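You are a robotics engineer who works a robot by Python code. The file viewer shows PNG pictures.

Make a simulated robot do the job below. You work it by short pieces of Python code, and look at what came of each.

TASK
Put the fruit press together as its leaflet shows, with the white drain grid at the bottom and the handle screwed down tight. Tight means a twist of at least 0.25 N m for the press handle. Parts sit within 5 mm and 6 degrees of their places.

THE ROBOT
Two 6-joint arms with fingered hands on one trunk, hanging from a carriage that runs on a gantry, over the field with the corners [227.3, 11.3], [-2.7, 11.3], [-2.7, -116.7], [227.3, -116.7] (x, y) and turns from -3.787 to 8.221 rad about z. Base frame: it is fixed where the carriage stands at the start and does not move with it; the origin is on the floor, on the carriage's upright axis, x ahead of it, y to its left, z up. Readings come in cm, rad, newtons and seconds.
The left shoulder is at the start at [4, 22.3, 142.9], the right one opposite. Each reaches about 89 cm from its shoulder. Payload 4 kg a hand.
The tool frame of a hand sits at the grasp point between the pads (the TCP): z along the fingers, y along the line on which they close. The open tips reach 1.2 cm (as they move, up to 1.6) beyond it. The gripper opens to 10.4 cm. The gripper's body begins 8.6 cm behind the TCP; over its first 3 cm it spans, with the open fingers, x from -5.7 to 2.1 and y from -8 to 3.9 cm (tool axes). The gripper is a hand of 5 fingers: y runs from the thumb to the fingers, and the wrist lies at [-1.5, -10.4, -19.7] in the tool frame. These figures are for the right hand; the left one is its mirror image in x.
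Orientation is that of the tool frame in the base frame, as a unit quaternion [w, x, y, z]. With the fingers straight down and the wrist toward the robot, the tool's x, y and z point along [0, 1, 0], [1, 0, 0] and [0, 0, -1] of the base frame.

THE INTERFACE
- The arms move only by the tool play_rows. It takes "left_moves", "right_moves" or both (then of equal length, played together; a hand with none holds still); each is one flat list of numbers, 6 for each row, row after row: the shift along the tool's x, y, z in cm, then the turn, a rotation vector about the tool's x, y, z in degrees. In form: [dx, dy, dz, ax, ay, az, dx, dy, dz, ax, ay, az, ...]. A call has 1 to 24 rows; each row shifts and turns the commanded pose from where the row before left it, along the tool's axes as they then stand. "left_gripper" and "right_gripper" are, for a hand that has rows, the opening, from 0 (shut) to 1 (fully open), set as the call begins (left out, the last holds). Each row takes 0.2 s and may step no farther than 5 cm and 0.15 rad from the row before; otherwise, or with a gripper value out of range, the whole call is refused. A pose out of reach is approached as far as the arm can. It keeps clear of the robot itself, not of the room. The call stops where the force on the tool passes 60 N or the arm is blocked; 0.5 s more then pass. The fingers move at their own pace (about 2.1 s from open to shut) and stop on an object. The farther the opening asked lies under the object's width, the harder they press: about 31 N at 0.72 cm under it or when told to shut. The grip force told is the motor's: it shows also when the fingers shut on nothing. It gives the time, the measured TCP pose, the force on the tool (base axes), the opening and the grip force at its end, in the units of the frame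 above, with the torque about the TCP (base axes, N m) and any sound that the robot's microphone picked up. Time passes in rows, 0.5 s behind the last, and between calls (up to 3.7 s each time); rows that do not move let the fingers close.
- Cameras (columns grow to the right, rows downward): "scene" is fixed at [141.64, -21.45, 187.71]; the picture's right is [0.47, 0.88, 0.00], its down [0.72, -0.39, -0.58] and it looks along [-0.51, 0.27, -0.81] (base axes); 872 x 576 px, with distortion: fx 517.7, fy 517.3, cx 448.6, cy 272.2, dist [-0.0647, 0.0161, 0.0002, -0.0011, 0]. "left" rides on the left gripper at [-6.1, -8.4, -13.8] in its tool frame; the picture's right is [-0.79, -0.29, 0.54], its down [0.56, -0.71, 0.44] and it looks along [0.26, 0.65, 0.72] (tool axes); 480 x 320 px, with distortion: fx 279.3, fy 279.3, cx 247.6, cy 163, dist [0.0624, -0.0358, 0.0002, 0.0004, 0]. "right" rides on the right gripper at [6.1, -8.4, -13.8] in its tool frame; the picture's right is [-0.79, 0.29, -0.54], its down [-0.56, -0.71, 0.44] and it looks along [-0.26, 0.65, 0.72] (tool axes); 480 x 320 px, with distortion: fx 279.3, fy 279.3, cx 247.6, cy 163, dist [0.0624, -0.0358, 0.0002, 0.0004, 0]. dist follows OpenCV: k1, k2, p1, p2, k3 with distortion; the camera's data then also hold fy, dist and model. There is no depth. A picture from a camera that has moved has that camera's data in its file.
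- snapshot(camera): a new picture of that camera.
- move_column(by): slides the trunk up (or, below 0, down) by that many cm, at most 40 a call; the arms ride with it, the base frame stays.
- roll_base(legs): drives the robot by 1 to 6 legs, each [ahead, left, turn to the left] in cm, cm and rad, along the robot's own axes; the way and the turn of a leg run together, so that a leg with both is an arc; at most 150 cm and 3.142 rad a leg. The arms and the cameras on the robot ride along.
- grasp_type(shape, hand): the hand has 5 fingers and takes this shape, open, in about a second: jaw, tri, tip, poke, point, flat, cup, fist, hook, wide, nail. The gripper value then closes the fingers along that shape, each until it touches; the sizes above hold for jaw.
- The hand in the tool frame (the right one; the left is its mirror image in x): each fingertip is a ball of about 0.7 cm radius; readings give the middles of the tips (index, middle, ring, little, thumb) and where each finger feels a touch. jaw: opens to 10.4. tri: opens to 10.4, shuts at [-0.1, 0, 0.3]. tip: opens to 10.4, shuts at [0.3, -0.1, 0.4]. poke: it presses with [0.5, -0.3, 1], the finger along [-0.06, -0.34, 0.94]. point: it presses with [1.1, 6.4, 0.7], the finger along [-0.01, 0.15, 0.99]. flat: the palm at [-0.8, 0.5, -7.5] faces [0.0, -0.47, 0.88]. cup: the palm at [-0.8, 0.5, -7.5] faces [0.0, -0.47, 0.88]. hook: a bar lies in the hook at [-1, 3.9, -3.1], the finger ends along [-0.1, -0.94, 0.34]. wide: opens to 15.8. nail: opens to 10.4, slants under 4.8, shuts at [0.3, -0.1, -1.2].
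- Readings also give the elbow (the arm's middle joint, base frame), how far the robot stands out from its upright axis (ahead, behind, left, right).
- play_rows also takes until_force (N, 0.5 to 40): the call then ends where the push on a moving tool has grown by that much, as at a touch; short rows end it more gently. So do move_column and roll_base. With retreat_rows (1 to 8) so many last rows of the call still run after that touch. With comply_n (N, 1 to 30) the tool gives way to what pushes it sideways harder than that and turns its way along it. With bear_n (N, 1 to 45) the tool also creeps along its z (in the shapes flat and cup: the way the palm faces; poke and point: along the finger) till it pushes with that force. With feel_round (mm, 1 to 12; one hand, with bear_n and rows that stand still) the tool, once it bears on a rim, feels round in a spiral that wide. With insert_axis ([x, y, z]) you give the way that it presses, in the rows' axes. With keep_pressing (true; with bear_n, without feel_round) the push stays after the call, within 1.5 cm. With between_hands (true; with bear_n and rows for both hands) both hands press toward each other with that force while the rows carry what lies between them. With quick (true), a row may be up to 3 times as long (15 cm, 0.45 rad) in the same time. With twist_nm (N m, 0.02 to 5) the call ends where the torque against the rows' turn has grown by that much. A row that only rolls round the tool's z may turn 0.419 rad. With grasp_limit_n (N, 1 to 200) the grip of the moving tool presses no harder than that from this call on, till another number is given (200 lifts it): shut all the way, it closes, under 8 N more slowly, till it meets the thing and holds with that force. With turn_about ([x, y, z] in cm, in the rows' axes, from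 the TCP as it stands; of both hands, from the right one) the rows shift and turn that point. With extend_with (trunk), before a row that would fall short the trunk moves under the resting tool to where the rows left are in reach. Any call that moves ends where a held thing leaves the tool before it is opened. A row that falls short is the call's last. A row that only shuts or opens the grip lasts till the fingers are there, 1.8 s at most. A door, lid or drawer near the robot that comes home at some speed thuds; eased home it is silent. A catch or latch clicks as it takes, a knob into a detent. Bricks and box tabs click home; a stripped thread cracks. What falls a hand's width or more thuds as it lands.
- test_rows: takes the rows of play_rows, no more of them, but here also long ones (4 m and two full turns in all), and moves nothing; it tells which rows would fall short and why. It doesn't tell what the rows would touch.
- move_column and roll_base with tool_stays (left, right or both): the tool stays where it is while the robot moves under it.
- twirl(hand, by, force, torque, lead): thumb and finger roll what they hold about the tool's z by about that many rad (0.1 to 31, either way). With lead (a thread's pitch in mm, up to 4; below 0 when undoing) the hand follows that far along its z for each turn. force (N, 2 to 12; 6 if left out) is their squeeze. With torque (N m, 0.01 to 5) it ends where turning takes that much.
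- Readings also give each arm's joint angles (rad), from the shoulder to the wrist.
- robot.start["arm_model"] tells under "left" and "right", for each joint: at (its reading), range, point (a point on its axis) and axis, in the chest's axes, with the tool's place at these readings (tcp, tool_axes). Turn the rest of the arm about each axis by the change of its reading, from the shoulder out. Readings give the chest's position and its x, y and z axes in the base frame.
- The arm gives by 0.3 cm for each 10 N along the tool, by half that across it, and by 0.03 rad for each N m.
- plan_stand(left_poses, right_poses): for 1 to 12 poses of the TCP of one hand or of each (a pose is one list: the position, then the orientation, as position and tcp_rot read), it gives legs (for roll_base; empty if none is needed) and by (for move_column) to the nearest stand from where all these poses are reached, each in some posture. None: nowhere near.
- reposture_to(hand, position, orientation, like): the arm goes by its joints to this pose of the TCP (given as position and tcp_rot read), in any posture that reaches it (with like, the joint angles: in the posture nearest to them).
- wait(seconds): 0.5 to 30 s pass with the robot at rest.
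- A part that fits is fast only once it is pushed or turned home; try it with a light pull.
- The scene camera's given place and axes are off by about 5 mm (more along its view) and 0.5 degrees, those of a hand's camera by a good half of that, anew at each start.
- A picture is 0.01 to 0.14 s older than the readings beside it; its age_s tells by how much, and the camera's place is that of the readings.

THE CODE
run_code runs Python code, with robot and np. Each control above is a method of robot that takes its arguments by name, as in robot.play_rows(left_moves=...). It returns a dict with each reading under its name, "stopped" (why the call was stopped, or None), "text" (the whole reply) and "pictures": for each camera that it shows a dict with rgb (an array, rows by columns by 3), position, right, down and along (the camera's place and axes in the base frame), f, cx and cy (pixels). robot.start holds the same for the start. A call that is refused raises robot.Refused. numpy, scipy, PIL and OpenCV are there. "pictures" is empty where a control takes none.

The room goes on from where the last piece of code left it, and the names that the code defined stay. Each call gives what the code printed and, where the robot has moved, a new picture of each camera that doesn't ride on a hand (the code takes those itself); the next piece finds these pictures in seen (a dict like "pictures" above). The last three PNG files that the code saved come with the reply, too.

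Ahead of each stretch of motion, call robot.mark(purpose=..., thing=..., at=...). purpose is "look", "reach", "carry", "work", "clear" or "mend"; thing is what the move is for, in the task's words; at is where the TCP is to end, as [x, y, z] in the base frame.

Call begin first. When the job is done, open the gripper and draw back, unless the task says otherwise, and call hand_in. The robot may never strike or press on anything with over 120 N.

Request:
begin()

```text
The code runs in /workdir/runs/start0.
time_s: 0.0
left_position: [49.08, 38.38, 120.03]
left_tcp_rot: [0.0, 0.708, 0.707, 0.0]
left_contact_force: [0.0, 0.2, 0.3]
left_torque: [0.01, -0.01, 0.0]
left_width: 10.34
left_gripper_force: 0.1
left_shape: jaw
left_fingertips: [[-1.05, 5.76, 0.29], [0.96, 5.99, 0.47], [3.1, 5.87, -0.02], [5.47, 5.51, -1.77], [-0.03, -5.87, 0.2]]
left_joint angles: [0.318, 0.681, 0.0, 2.203, 0.649, -1.745, 0.387]
left_elbow: [15.36, 43.87, 118.52]
right_position: [48.68, -38.66, 116.65]
right_tcp_rot: [0.0, 0.707, 0.707, 0.0]
right_contact_force: [0.1, -0.3, 0.2]
right_torque: [0.01, -0.03, -0.02]
right_width: 10.36
right_gripper_force: 0.0
right_shape: jaw
right_fingertips: [[1.13, 5.8, 0.26], [-1.0, 5.88, 0.44], [-3.18, 5.92, 0.05], [-5.47, 5.5, -1.82], [0.02, -5.87, 0.22]]
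right_joint angles: [-0.592, 1.997, 0.0, 2.187, 0.599, -0.557, 1.492]
right_elbow: [14.38, -53.66, 152.92]
trunk travel left (down, up): [-68.2, 11.8]
robot x, y, heading: [0.13, 0.18, 0.002]
stands out: [56.7, 9.4, 51.7, 61.7]
chest position: [0.0, -0.03, 142.8]
chest axes: [[1.0, 0.0, 0.0], [0.0, 1.0, 0.0], [0.0, 0.0, 1.0]]
at 0 s; pictures: scene
```

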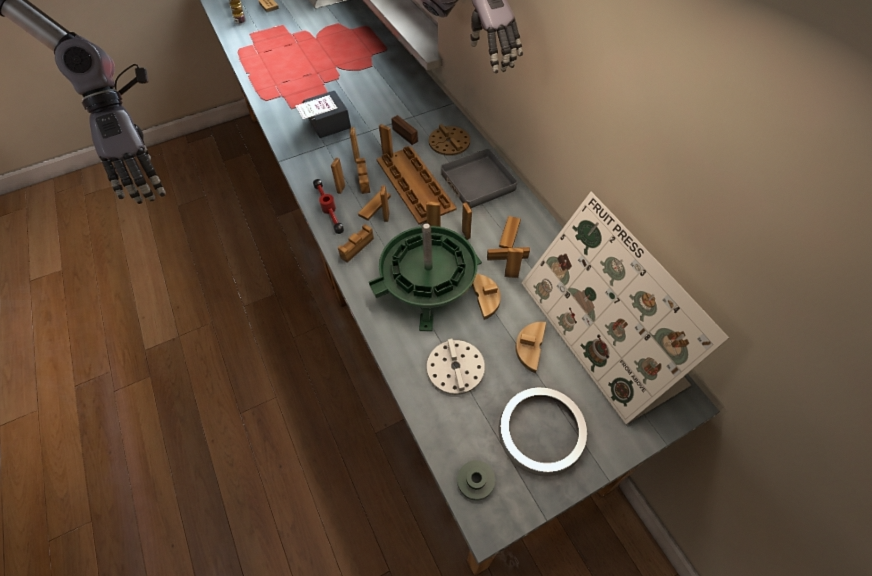

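```python
import numpy as np, cv2, json
from PIL import Image
s=robot.start
print(s.keys())
for k,v in s.items():
    if k not in('pictures','text'): print(k,v)
print(s['pictures'].keys())
p=s['pictures']['scene']
print({k:v for k,v in p.items() if k!='rgb'})
im=Image.fromarray(p['rgb'])
im.crop((290,100,600,350)).resize((1550,1250),Image.LANCZOS).save('a.png')
im.crop((500,180,740,430)).resize((1440,1500),Image.LANCZOS).save('b.png')
```

```text
dict_keys(['stopped', 'text', 'time_s', 'left_position', 'left_tcp_rot', 'left_contact_force', 'left_torque', 'left_width', 'left_gripper_force', 'left_shape', 'left_fingertips', 'left_joint angles', 'left_elbow', 'right_position', 'right_tcp_rot', 'right_contact_force', 'right_torque', 'right_width', 'right_gripper_force', 'right_shape', 'right_fingertips', 'right_joint angles', 'right_elbow', 'trunk travel left (down, up)', 'robot x, y, heading', 'stands out', 'chest position', 'chest axes', 'pictures', 'arm_model'])
stopped None
time_s 0.0
left_position [49.08, 38.38, 120.03]
left_tcp_rot [0.0, 0.708, 0.707, 0.0]
left_contact_force [0.0, 0.2, 0.3]
left_torque [0.01, -0.01, 0.0]
left_width 10.34
left_gripper_force 0.1
left_shape jaw
left_fingertips [[-1.05, 5.76, 0.29], [0.96, 5.99, 0.47], [3.1, 5.87, -0.02], [5.47, 5.51, -1.77], [-0.03, -5.87, 0.2]]
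left_joint angles [0.318, 0.681, 0.0, 2.203, 0.649, -1.745, 0.387]
left_elbow [15.36, 43.87, 118.52]
right_position [48.68, -38.66, 116.65]
right_tcp_rot [0.0, 0.707, 0.707, 0.0]
right_contact_force [0.1, -0.3, 0.2]
right_torque [0.01, -0.03, -0.02]
right_width 10.36
right_gripper_force 0.0
right_shape jaw
right_fingertips [[1.13, 5.8, 0.26], [-1.0, 5.88, 0.44], [-3.18, 5.92, 0.05], [-5.47, 5.5, -1.82], [0.02, -5.87, 0.22]]
right_joint angles [-0.592, 1.997, 0.0, 2.187, 0.599, -0.557, 1.492]
right_elbow [14.38, -53.66, 152.92]
trunk travel left (down, up) [-68.2, 11.8]
robot x, y, heading [0.13, 0.18, 0.002]
stands out [56.7, 9.4, 51.7, 61.7]
chest position [0.0, -0.03, 142.8]
chest axes [[1.0, 0.0, 0.0], [0.0, 1.0, 0.0], [0.0, 0.0, 1.0]]
arm_model {'left': {'at': [0.31713, 0.68033, 0.0, 2.20261, 0.64891, -1.74568, 0.38659], 'range': [[-1.15192, 2.96706], [-0.40143, 2.56563], [0.0, 0.0], [0.03491, 2.51327], [-2.86234, 2.86234], [-2.00713, 2.00713], [-3.00197, 3.00197]], 'point': [[4.0, 15.24, 0.0], [4.0, 22.3, 0.0], [6.5, 28.79, -7.62], [15.22, 43.95, -24.47], [23.67, 41.81, -18.92], [38.65, 39.8, -3.05], [41.96, 39.8, -7.44]], 'axis': [[0.0, -1.0, 0.0], [0.9502, 0.0, 0.3118], [0.0, 0.0, 0.0], [0.1961, -0.7774, -0.5977], [-0.6236, 0.3715, -0.6878], [-0.3011, -0.9261, -0.2273], [-0.6019, -0.0003, 0.7986]], 'slides': [False, False, False, False, False, False, False], 'tcp': [49.1, 38.31, -22.78], 'tool_axes': [[0.0, 1.0, 0.0003], [1.0, 0.0, 0.0001], [0.0001, 0.0003, -1.0]]}, 'right': {'at': [-0.59202, 1.99666, 0.0, 2.18725, 0.59882, -0.55624, 1.49295], 'range': [[-1.15192, 2.96706], [-0.40143, 2.56563], [0.0, 0.0], [0.03491, 2.51327], [-2.86234, 2.86234], [-2.00713, 2.00713], [-3.00197, 3.00197]], 'point': [[4.0, -15.23, 0.0], [4.0, -22.3, 0.0], [6.38, -31.7, 3.54], [14.44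, -53.64, 10.11], [21.84, -50.68, 3.52], [38.24, -40.11, -6.45], [41.56, -40.11, -10.84]], 'axis': [[0.0, -1.0, 0.0], [-0.8298, 0.0, 0.558], [0.0, 0.0, 0.0], [0.5082, 0.4131, 0.7557], [0.5438, 0.5265, -0.6535], [0.7962, -0.0776, 0.6001], [0.6019, 0.0001, -0.7986]], 'slides': [False, False, False, False, False, False, False], 'tcp': [48.69, -38.61, -26.18], 'tool_axes': [[-0.0002, 1.0, 0.0], [1.0, 0.0002, 0.0001], [0.0001, 0.0, -1.0]]}}
dict_keys(['scene', 'right', 'left'])
{'position': array([141.64, -21.45, 187.71]), 'right': array([0.4734, 0.8808, 0.    ]), 'down': array([ 0.7177, -0.3858, -0.5797]), 'along': array([-0.5106,  0.2744, -0.8148]), 'f': 517.7, 'cx': 448.6, 'cy': 272.2, 'fy': 517.3, 'dist': array([-0.0647,  0.0161,  0.0002, -0.0011,  0.    ]), 'model': 'radial', 'age_s': 0.024}
at 0 s; pictures: a.png, b.png
```

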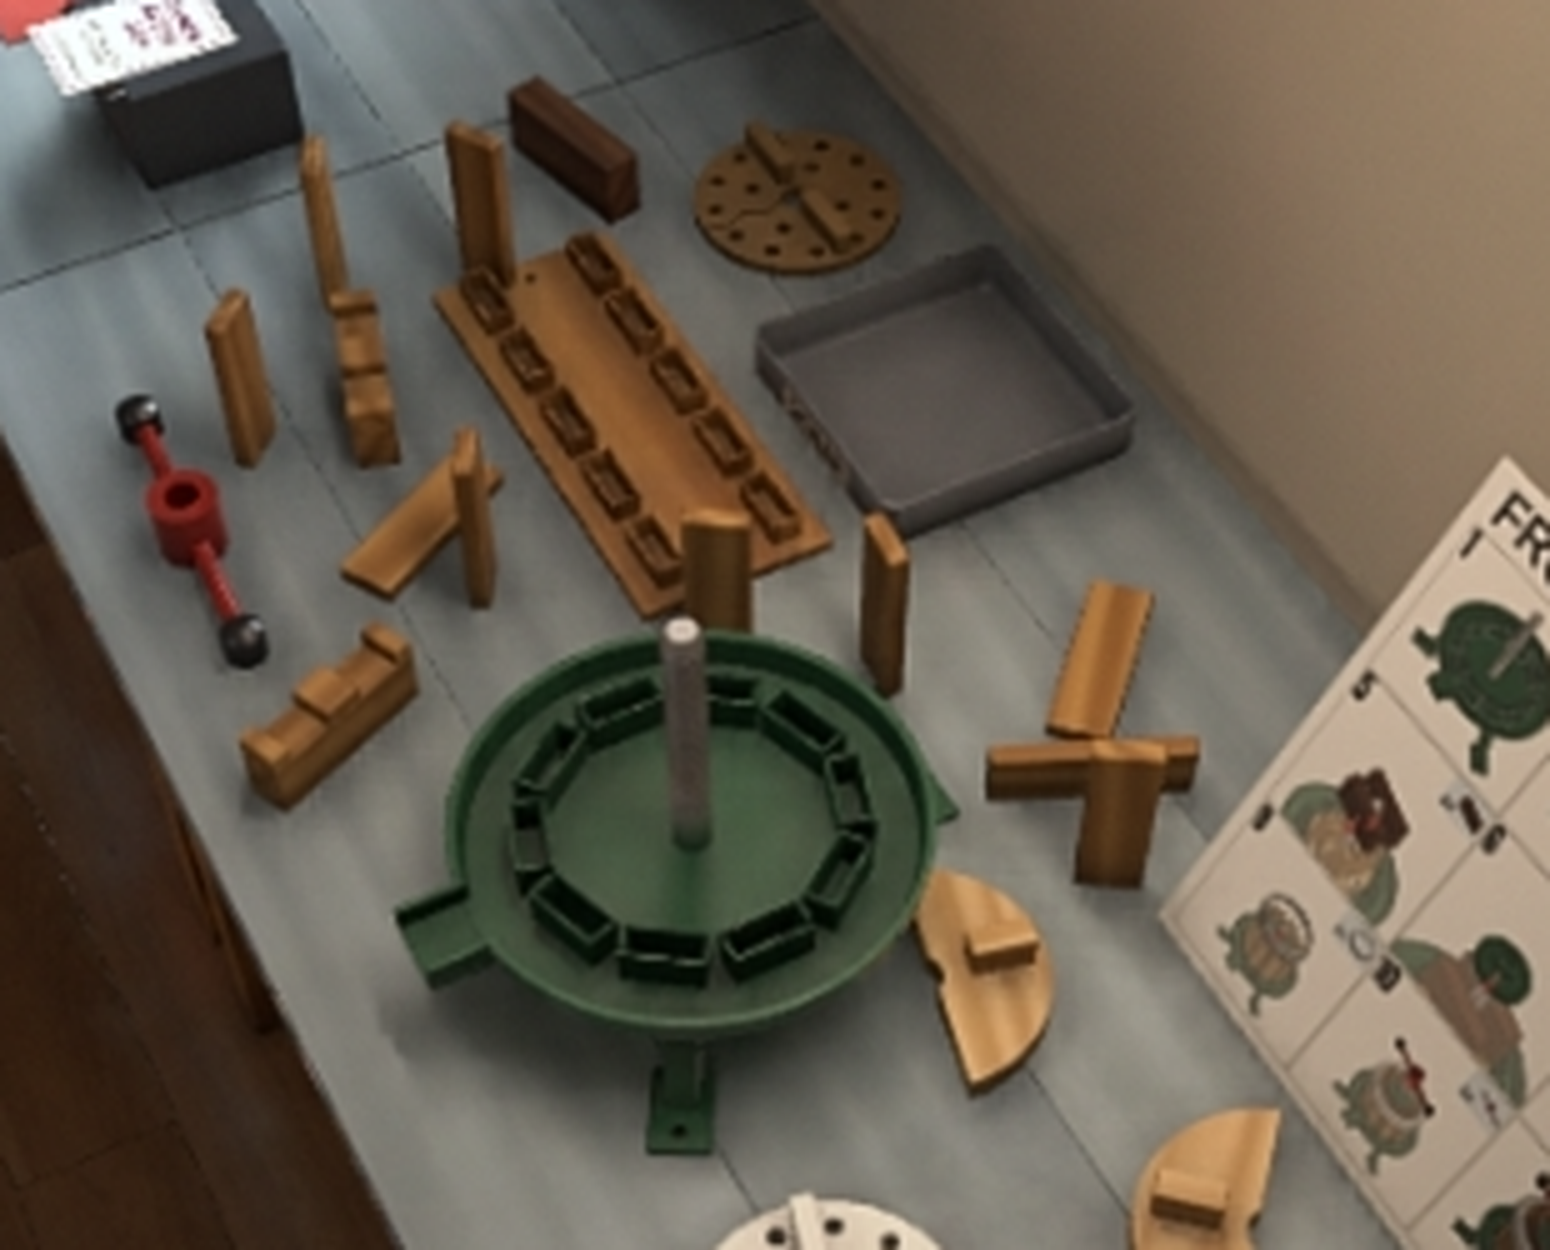

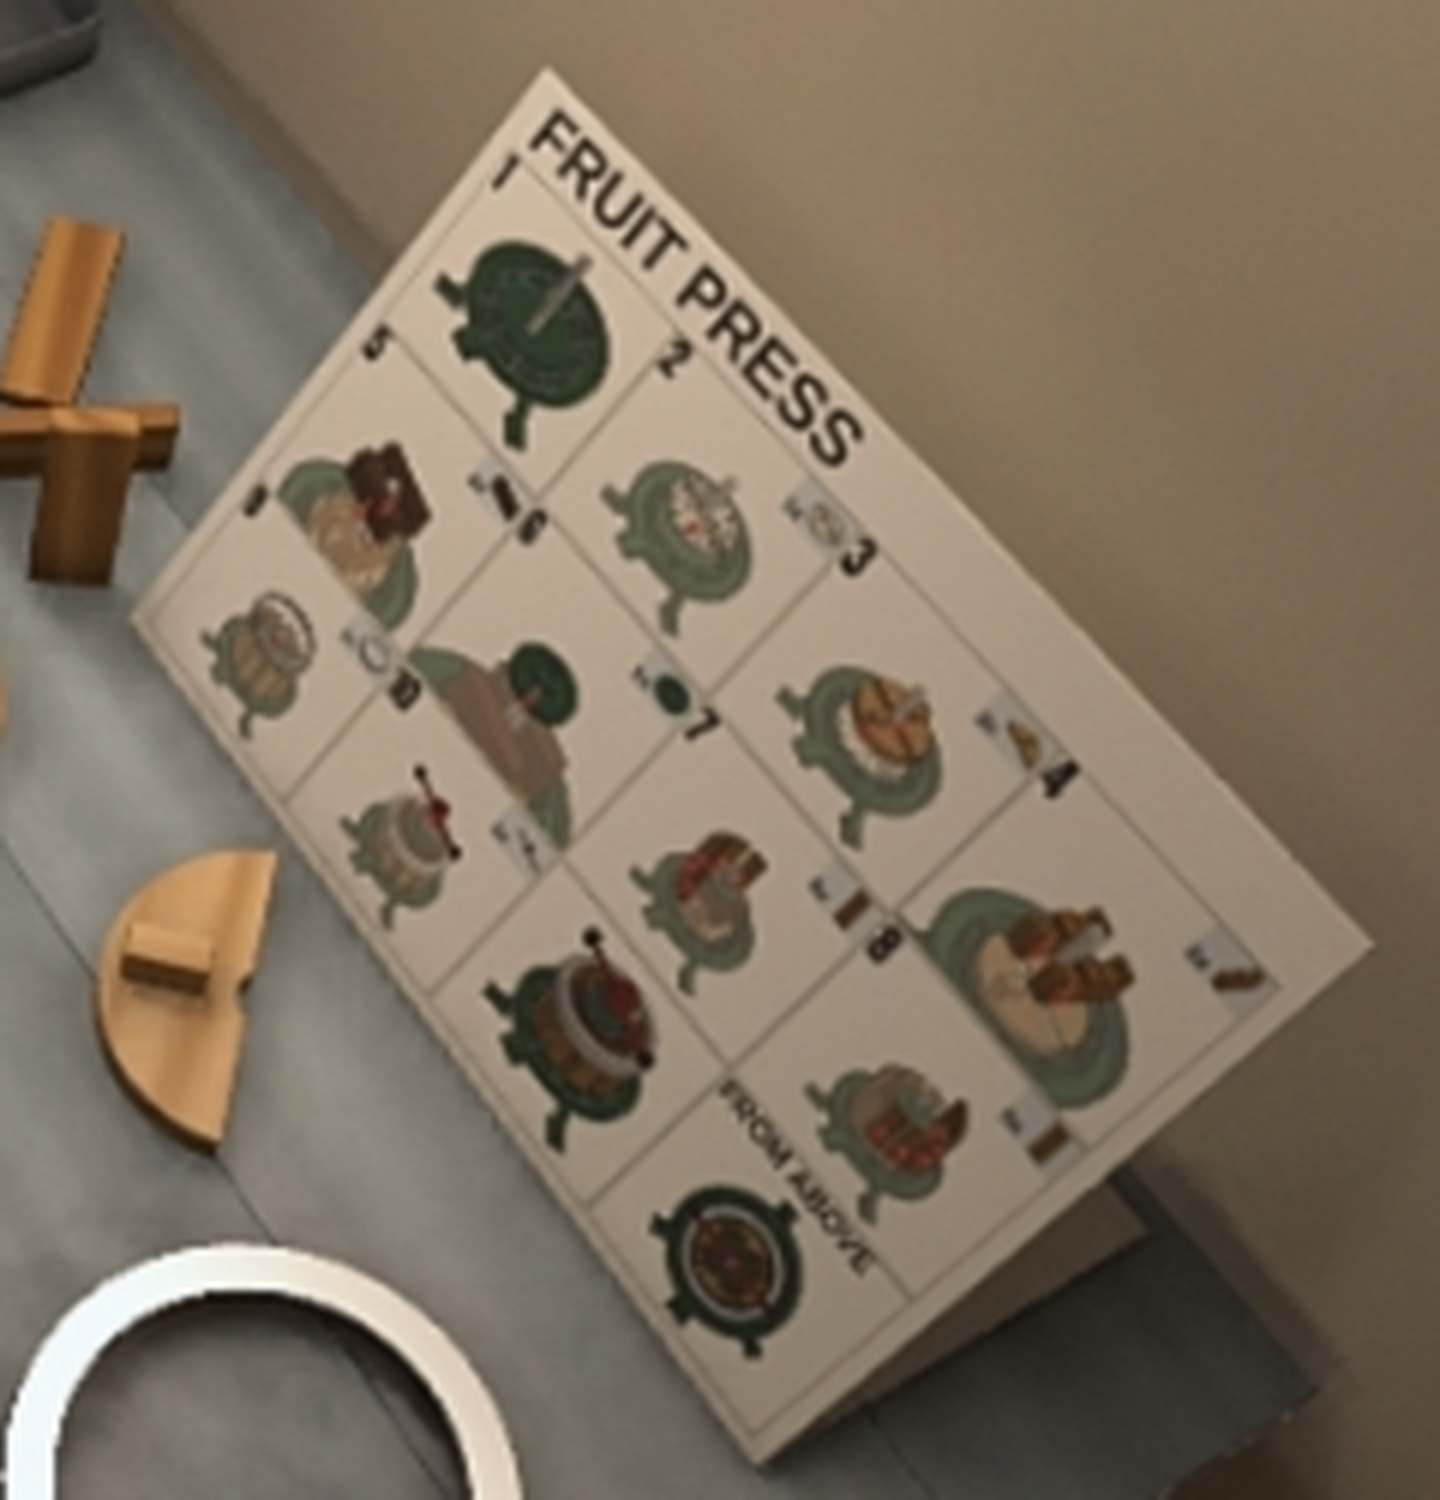

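```python
import time
def snap(cam,n=1):
    ps=[]
    for i in range(n):
        r=robot.snapshot(camera=cam)
        ps.append(r['pictures'][cam])
    p=dict(ps[-1]); p['rgb']=np.mean([q['rgb'].astype(np.float32) for q in ps],0)
    return p
t=time.time()
S0=snap('scene',8)
print(time.time()-t)
r=robot.snapshot(camera='left'); print(r.keys(), r.get('time_s'), r['text'])
L0=snap('left',2);R0=snap('right',2)
def u8(a): return np.clip(a,0,255).astype(np.uint8)
Image.fromarray(u8(np.hstack([L0['rgb'],R0['rgb']]))).resize((1920,640),Image.LANCZOS).save('a.png')
src=np.float32([[500+547/6,180+66/6],[500+1375/6,180+944/6],[500+762/6,180+1468/6],[500+130/6,180+617/6]])-0.5
W,H=1600,1200
M=cv2.getPerspectiveTransform(src,np.float32([[0,0],[W,0],[W,H],[0,H]]))
o=cv2.warpPerspective(S0['rgb'],M,(W,H),flags=cv2.INTER_CUBIC)
Image.fromarray(u8(o*1.35)).save('b.png')
```

```text
6.901121377944946
dict_keys(['stopped', 'text', 'taken', 'pictures']) None taken
at 0 s; pictures: a.png, b.png
```

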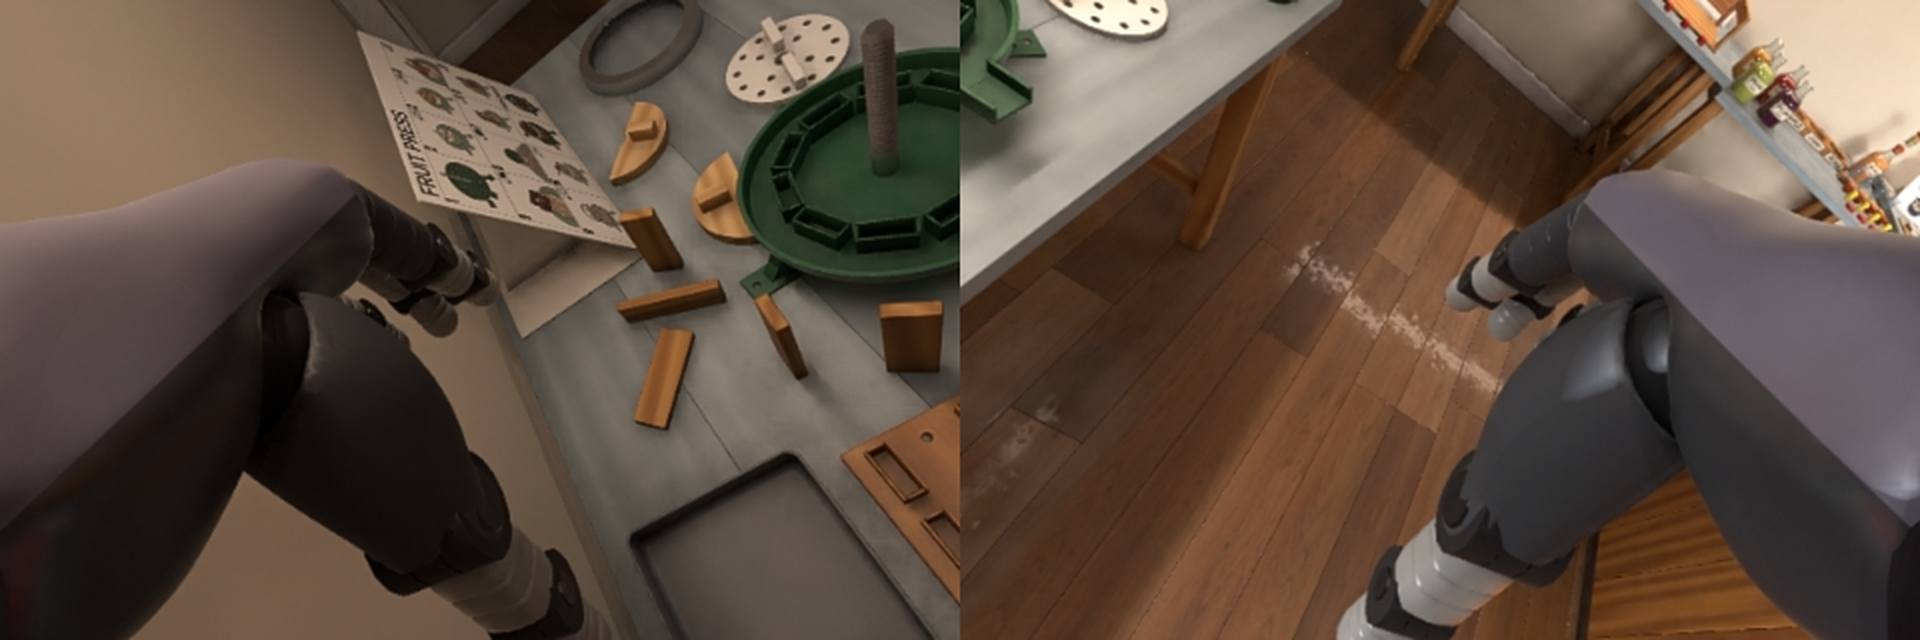

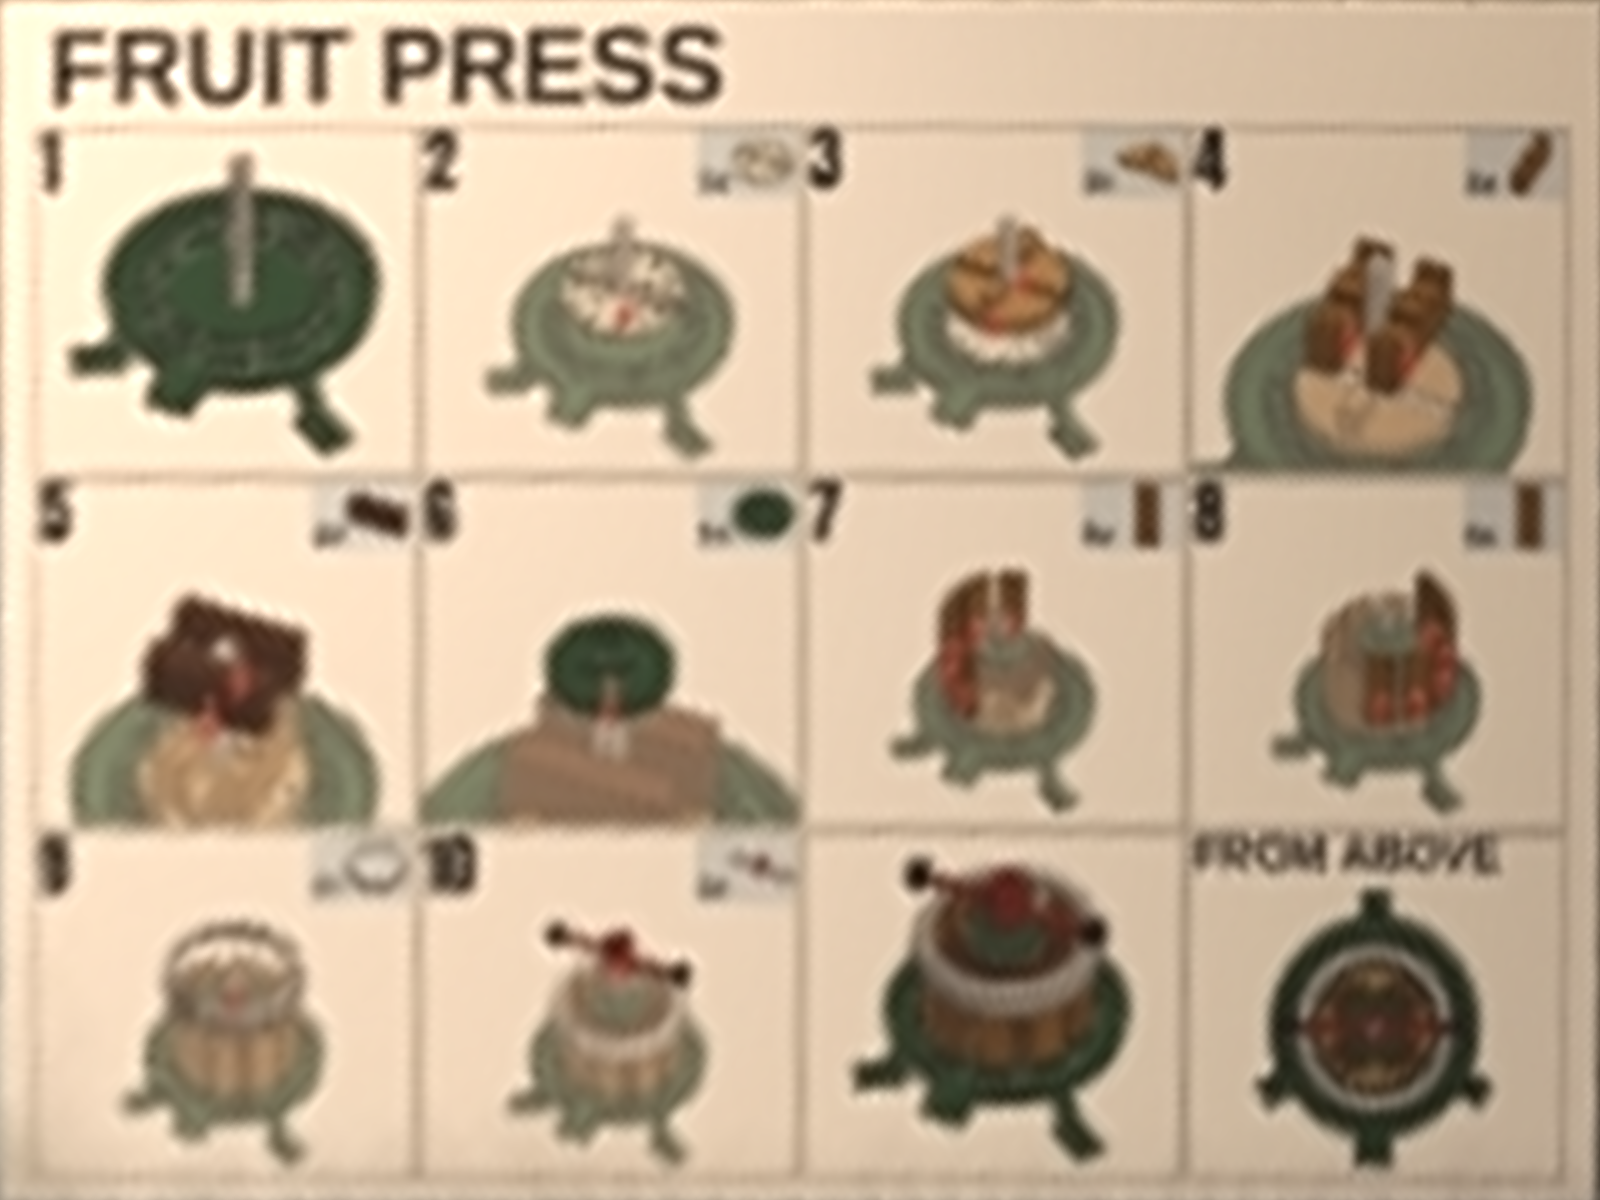

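```python
from scipy.spatial.transform import Rotation as Rot
from PIL import ImageDraw
def Kof(p): return np.array([[p['f'],0,p['cx']],[0,p.get('fy',p['f']),p['cy']],[0,0,1]])
def Rof(p):
    R=np.array([p['right'],p['down'],p['along']],float)
    U,_,Vt=np.linalg.svd(R); return U@Vt
def ray(p,uv):
    uv=np.array(uv,float).reshape(-1,1,2)
    n=cv2.undistortPointsIter(uv,Kof(p),np.array(p['dist'],float),None,None,(cv2.TERM_CRITERIA_COUNT|cv2.TERM_CRITERIA_EPS,50,1e-9)).reshape(-1,2)
    d=np.c_[n,np.ones(len(n))]@Rof(p)
    return d/np.linalg.norm(d,axis=1,keepdims=True)
def proj(p,P):
    P=np.array(P,float).reshape(-1,3)
    c=(P-p['position'])@Rof(p).T
    x=c[:,0]/c[:,2];y=c[:,1]/c[:,2]
    k1,k2,p1,p2,k3=p['dist']; r2=x*x+y*y
    rad=1+k1*r2+k2*r2*r2+k3*r2**3
    xd=x*rad+2*p1*x*y+p2*(r2+2*x*x); yd=y*rad+p1*(r2+2*y*y)+2*p2*x*y
    o=np.c_[p['f']*xd+p['cx'],p.get('fy',p['f'])*yd+p['cy']]
    o[(c[:,2]<=0)|(r2>1.9)]=-1e4
    return o
def onz(p,uv,z):
    d=ray(p,uv); t=(z-p['position'][2])/d[:,2]
    return np.squeeze(p['position']+d*t[:,None])
def tri(obs):
    A=np.zeros((3,3));b=np.zeros(3)
    for p,uv in obs:
        d=ray(p,uv)[0];Mx=np.eye(3)-np.outer(d,d);A+=Mx;b+=Mx@p['position']
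    X=np.linalg.solve(A,b)
    return X,[np.round(proj(p,X)[0]-uv,2) for p,uv in obs]
def crop(p,box,k=5,name='a.png',gain=1.0,grid=10,pts=None,lines=None,gamma=1.0):
    x0,y0,x1,y1=box
    img=p['rgb'].astype(np.float32)
    Mx=np.float32([[k,0,-x0*k],[0,k,-y0*k]])
    o=cv2.warpAffine(img,Mx,(int((x1-x0)*k),int((y1-y0)*k)),flags=cv2.INTER_CUBIC)
    o=255*(np.clip(o*gain,0,255)/255)**gamma
    im=Image.fromarray(u8(o));d=ImageDraw.Draw(im)
    if grid:
        for x in range(int(np.ceil(x0/grid))*grid,int(x1),grid):
            d.line([((x-x0)*k,0),((x-x0)*k,8)],fill=(255,255,0));d.text(((x-x0)*k+2,8),str(x),fill=(255,255,0))
        for y in range(int(np.ceil(y0/grid))*grid,int(y1),grid):
            d.line([(0,(y-y0)*k),(8,(y-y0)*k)],fill=(255,255,0));d.text((10,(y-y0)*k-4),str(y),fill=(255,255,0))
    if pts is not None:
        for q in proj(p,pts):
            x,y=(q[0]-x0)*k,(q[1]-y0)*k
            d.ellipse([x-2,y-2,x+2,y+2],fill=(0,255,255))
    if lines is not None:
        for i,l in enumerate(lines):
            q=proj(p,l)
            if (q<-5000).any(): continue
            d.line([((a-x0)*k,(b-y0)*k) for a,b in q],fill=(0,255,255))
    if name: im.save(name)
    return im
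np.set_printoptions(precision=2,suppress=True,linewidth=150)
crop(L0,(170,0,480,260),5,'a.png',1.4)
crop(S0,(360,190,620,400),6,'b.png',1.2)
crop(S0,(300,100,530,275),7,'c.png',1.2)
```

```text
at 0 s; pictures: a.png, b.png, c.png
```

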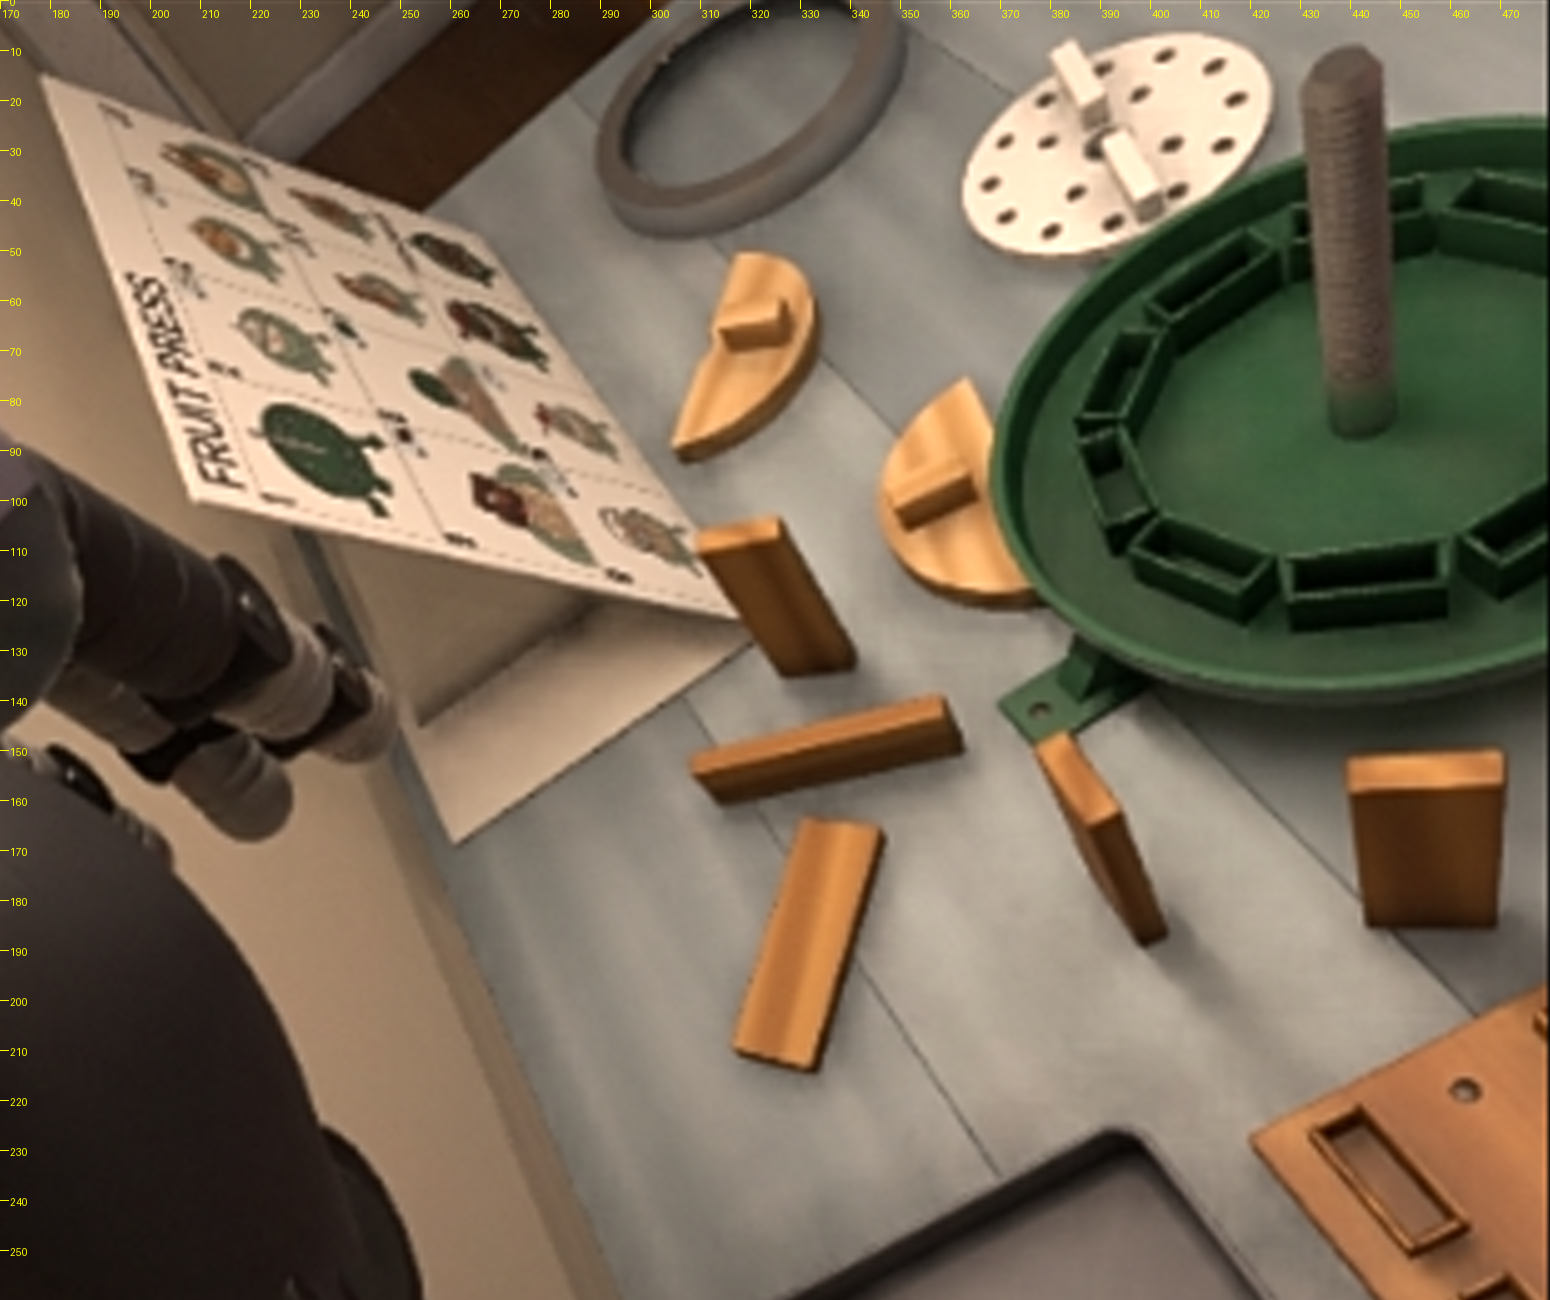

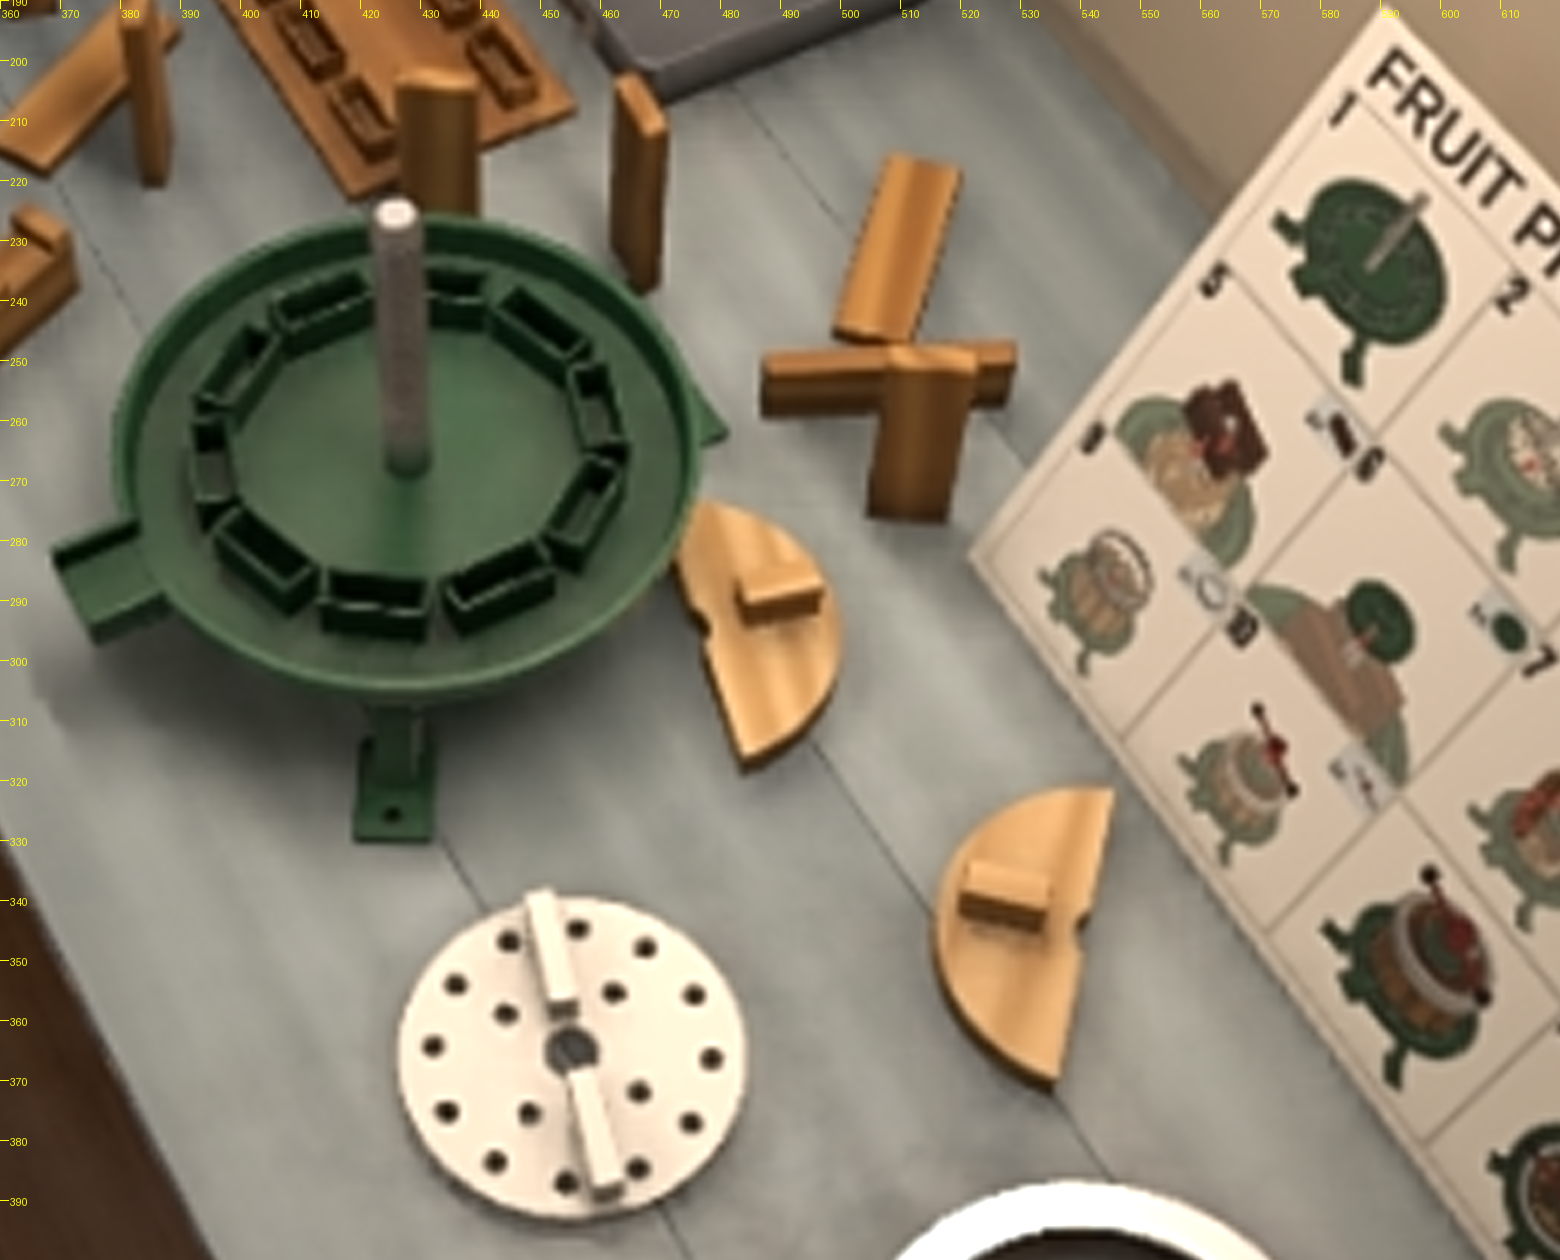

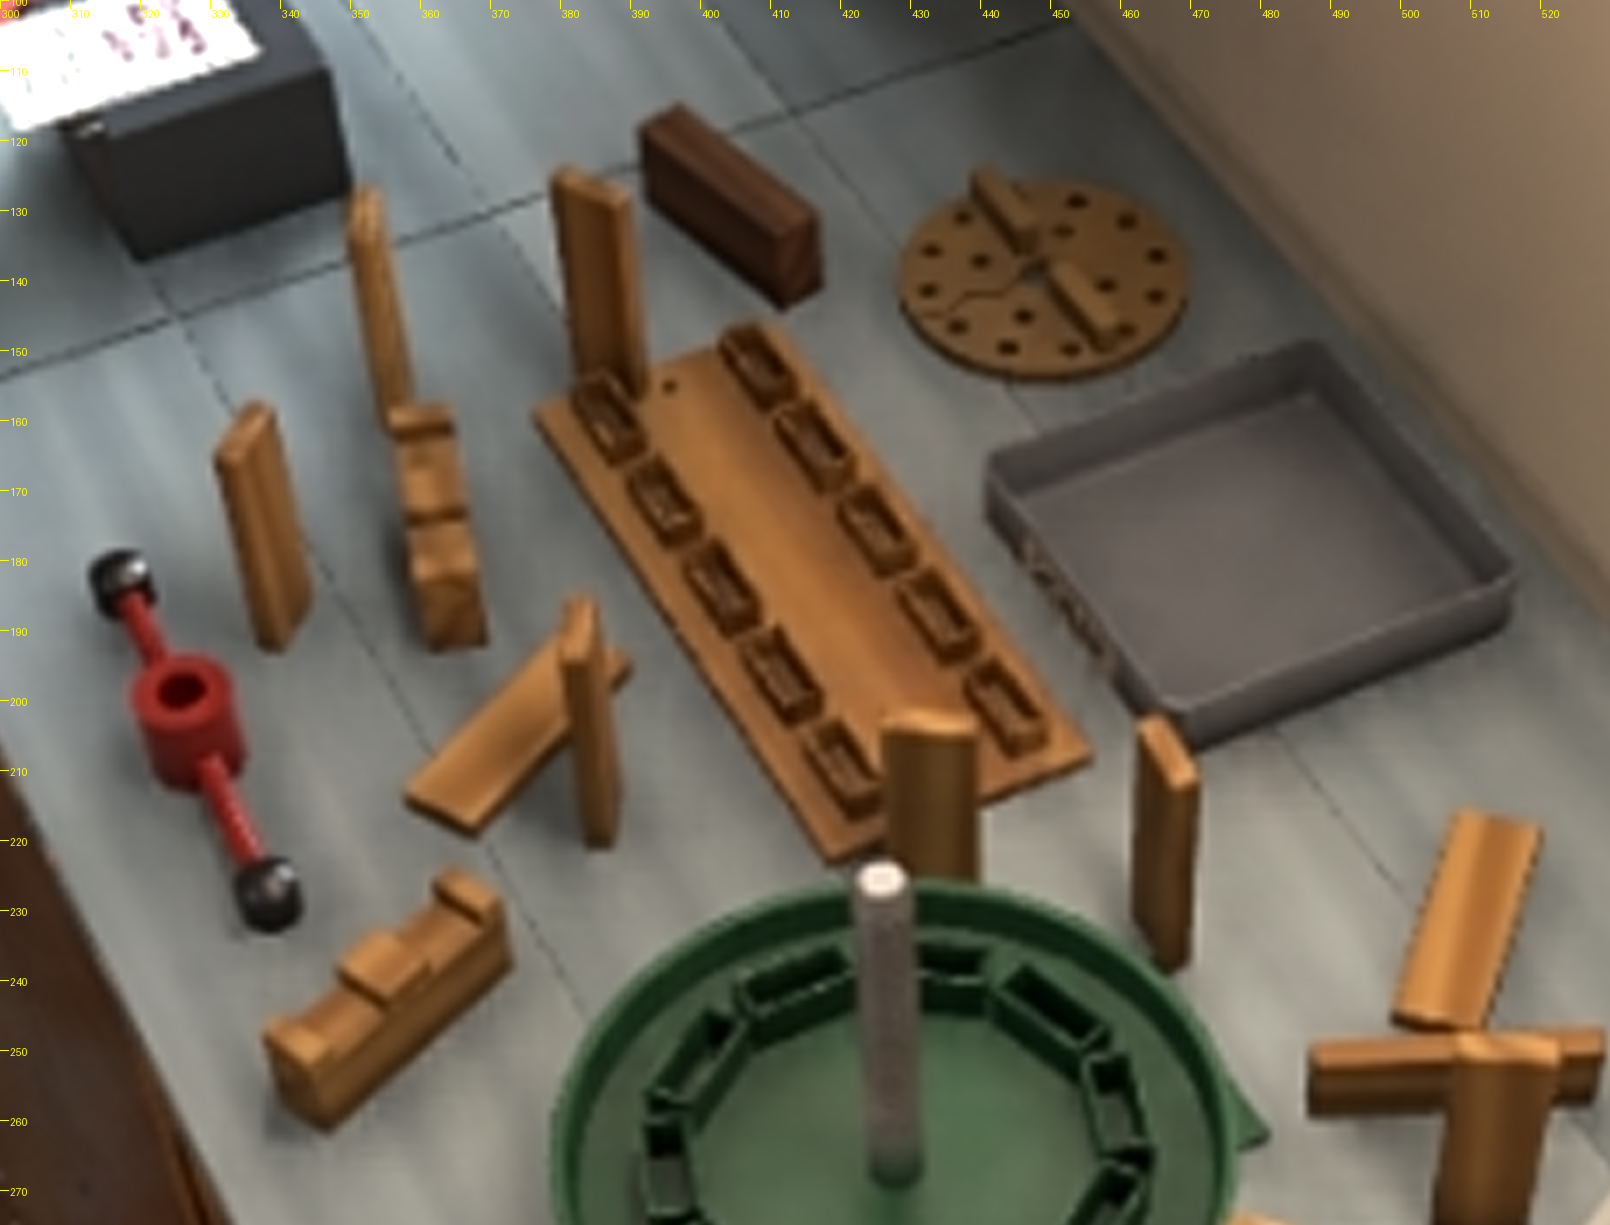

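```python
def cs(x,y): return (360+x/6,190+y/6)
def cl(x,y): return (170+x/5,y/5)
def cs7(x,y): return (300+x/7,100+y/7)
M=dict(spindle_top=(cs(395,213),cl(1345,68)),
 leaf_tl=((500+547/6-.5,180+66/6-.5),cl(192,497)),
 leaf_tr=((500+1375/6-.5,180+944/6-.5),cl(42,76)),
 leaf_bl=(cs(968,556),cl(745,620)),
 grid_c=(cs(572,1052),cl(1102,148)),
 rack_c=(cs7(1092,757),cl(1251,1139)),
 flat1=(cs(892,153),cl(818,1064)),
 flat2=(cs(962,171),cl(735,1046)),
 flat3=(cs(835,326),cl(884,829)),
 half2tip=(cs(1114,790),cl(674,444)),
 half1tip=(cs(743,757),cl(966,379)),
 st_top=(cs(932,358),cl(740,534)),
 st2_top=(cs(640,104),cl(1078,778)),
 st3_top=(cs(436,81),cl(1426,770)),
 edge1=(cs(766,365),cl(945,703)),
 edge2=(cs(1015,352),cl(692,765)),
)
for k,(a,b) in M.items():
    print(k,*tri([(S0,a),(L0,b)]))
print({k:v for k,v in L0.items() if k!='rgb'})
```

```text
spindle_top [ 73.32   9.84 100.16] [array([1.2 , 0.09]), array([ 2.33, -0.96])]
leaf_tl [ 85.31  44.79 105.36] [array([ 0.66, -0.46]), array([ 0.93, -0.08])]
leaf_tr [127.04  44.77 105.37] [array([ 0.96, -0.61]), array([ 0.73, -0.  ])]
leaf_bl [85.89 30.18 80.11] [array([ 2.97, -0.79]), array([ 3.3 , -0.65])]
grid_c [97.9   4.4  79.88] [array([ 2.34, -0.08]), array([ 2.49, -0.94])]
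rack_c [55.49 27.57 79.58] [array([ 1.11, -0.06]), array([ 2.22, -0.08])]
flat1 [65.11 38.67 80.12] [array([ 0.25, -0.07]), array([ 0.37, -0.03])]
flat2 [67.55 41.1  80.08] [array([ 0.7 , -0.23]), array([ 0.99, -0.11])]
flat3 [72.53 31.2  79.98] [array([ 0.79, -0.17]), array([ 1.08, -0.16])]
half2tip [98.38 28.31 80.83] [array([ 1.01, -0.28]), array([ 0.95, -0.21])]
half1tip [90.07 16.29 80.64] [array([ 1.62, -0.19]), array([ 1.82, -0.51])]
st_top [82.01 29.07 89.72] [array([ 1.  , -0.26]), array([ 1.23, -0.26])]
st2_top [64.6  25.54 89.71] [array([ 1.19, -0.13]), array([ 2.14, -0.33])]
st3_top [59.26 18.54 89.58] [array([1.25, 0.07]), array([ 2.86, -0.42])]
edge1 [74.53 26.36 82.39] [array([ 1.11, -0.18]), array([ 1.53, -0.27])]
edge2 [78.98 36.19 82.43] [array([ 1.05, -0.33]), array([ 1.28, -0.2 ])]
{'position': array([ 40.83,  32.26, 133.97]), 'right': array([-0.29, -0.79, -0.54]), 'down': array([-0.71,  0.56, -0.44]), 'along': array([ 0.65,  0.26, -0.72]), 'f': 279.3, 'cx': 247.6, 'cy': 163.0, 'fy': 279.3, 'dist': array([ 0.06, -0.04,  0.  ,  0.  ,  0.  ]), 'model': 'radial', 'age_s': 0.022}
at 0 s; pictures: none, as the robot has not moved
```

```python
def ortho(p,z,box,k=14,name='a.png',gain=1.2,grid=5,lines=None,gamma=1.0):
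    x0,y0,x1,y1=box
    W=int((x1-x0)*k);H=int((y1-y0)*k)
    X,Y=np.meshgrid(x0+np.arange(W)/k,y1-np.arange(H)/k)
    q=proj(p,np.c_[X.ravel(),Y.ravel(),np.full(X.size,z)]).astype(np.float32)
    o=cv2.remap(p['rgb'].astype(np.float32),q[:,0].reshape(H,W),q[:,1].reshape(H,W),cv2.INTER_CUBIC)
    o=255*(np.clip(o*gain,0,255)/255)**gamma
    im=Image.fromarray(u8(o));d=ImageDraw.Draw(im)
    if grid:
        for x in np.arange(np.ceil(x0/grid)*grid,x1,grid):
            d.text(((x-x0)*k+2,2),'%g'%x,fill=(255,255,0))
            for y in np.arange(np.ceil(y0/grid)*grid,y1,grid):
                a,b=(x-x0)*k,(y1-y)*k
                d.line([(a-3,b),(a+3,b)],fill=(255,255,0));d.line([(a,b-3),(a,b+3)],fill=(255,255,0))
        for y in np.arange(np.ceil(y0/grid)*grid,y1,grid): d.text((2,(y1-y)*k),'%g'%y,fill=(255,255,0))
    if lines is not None:
        for l in lines: d.line([((a[0]-x0)*k,(y1-a[1])*k) for a in l],fill=(0,255,255))
    if name: im.save(name)
    return im
ortho(S0,79.1,(10,-15,135,55),14,'a.png')
crop(S0,(180,0,480,170),5,'b.png',1.1,grid=20)
crop(S0,(430,360,620,520),8,'c.png',1.0)
```

```text
at 0 s; pictures: a.png, b.png, c.png
```

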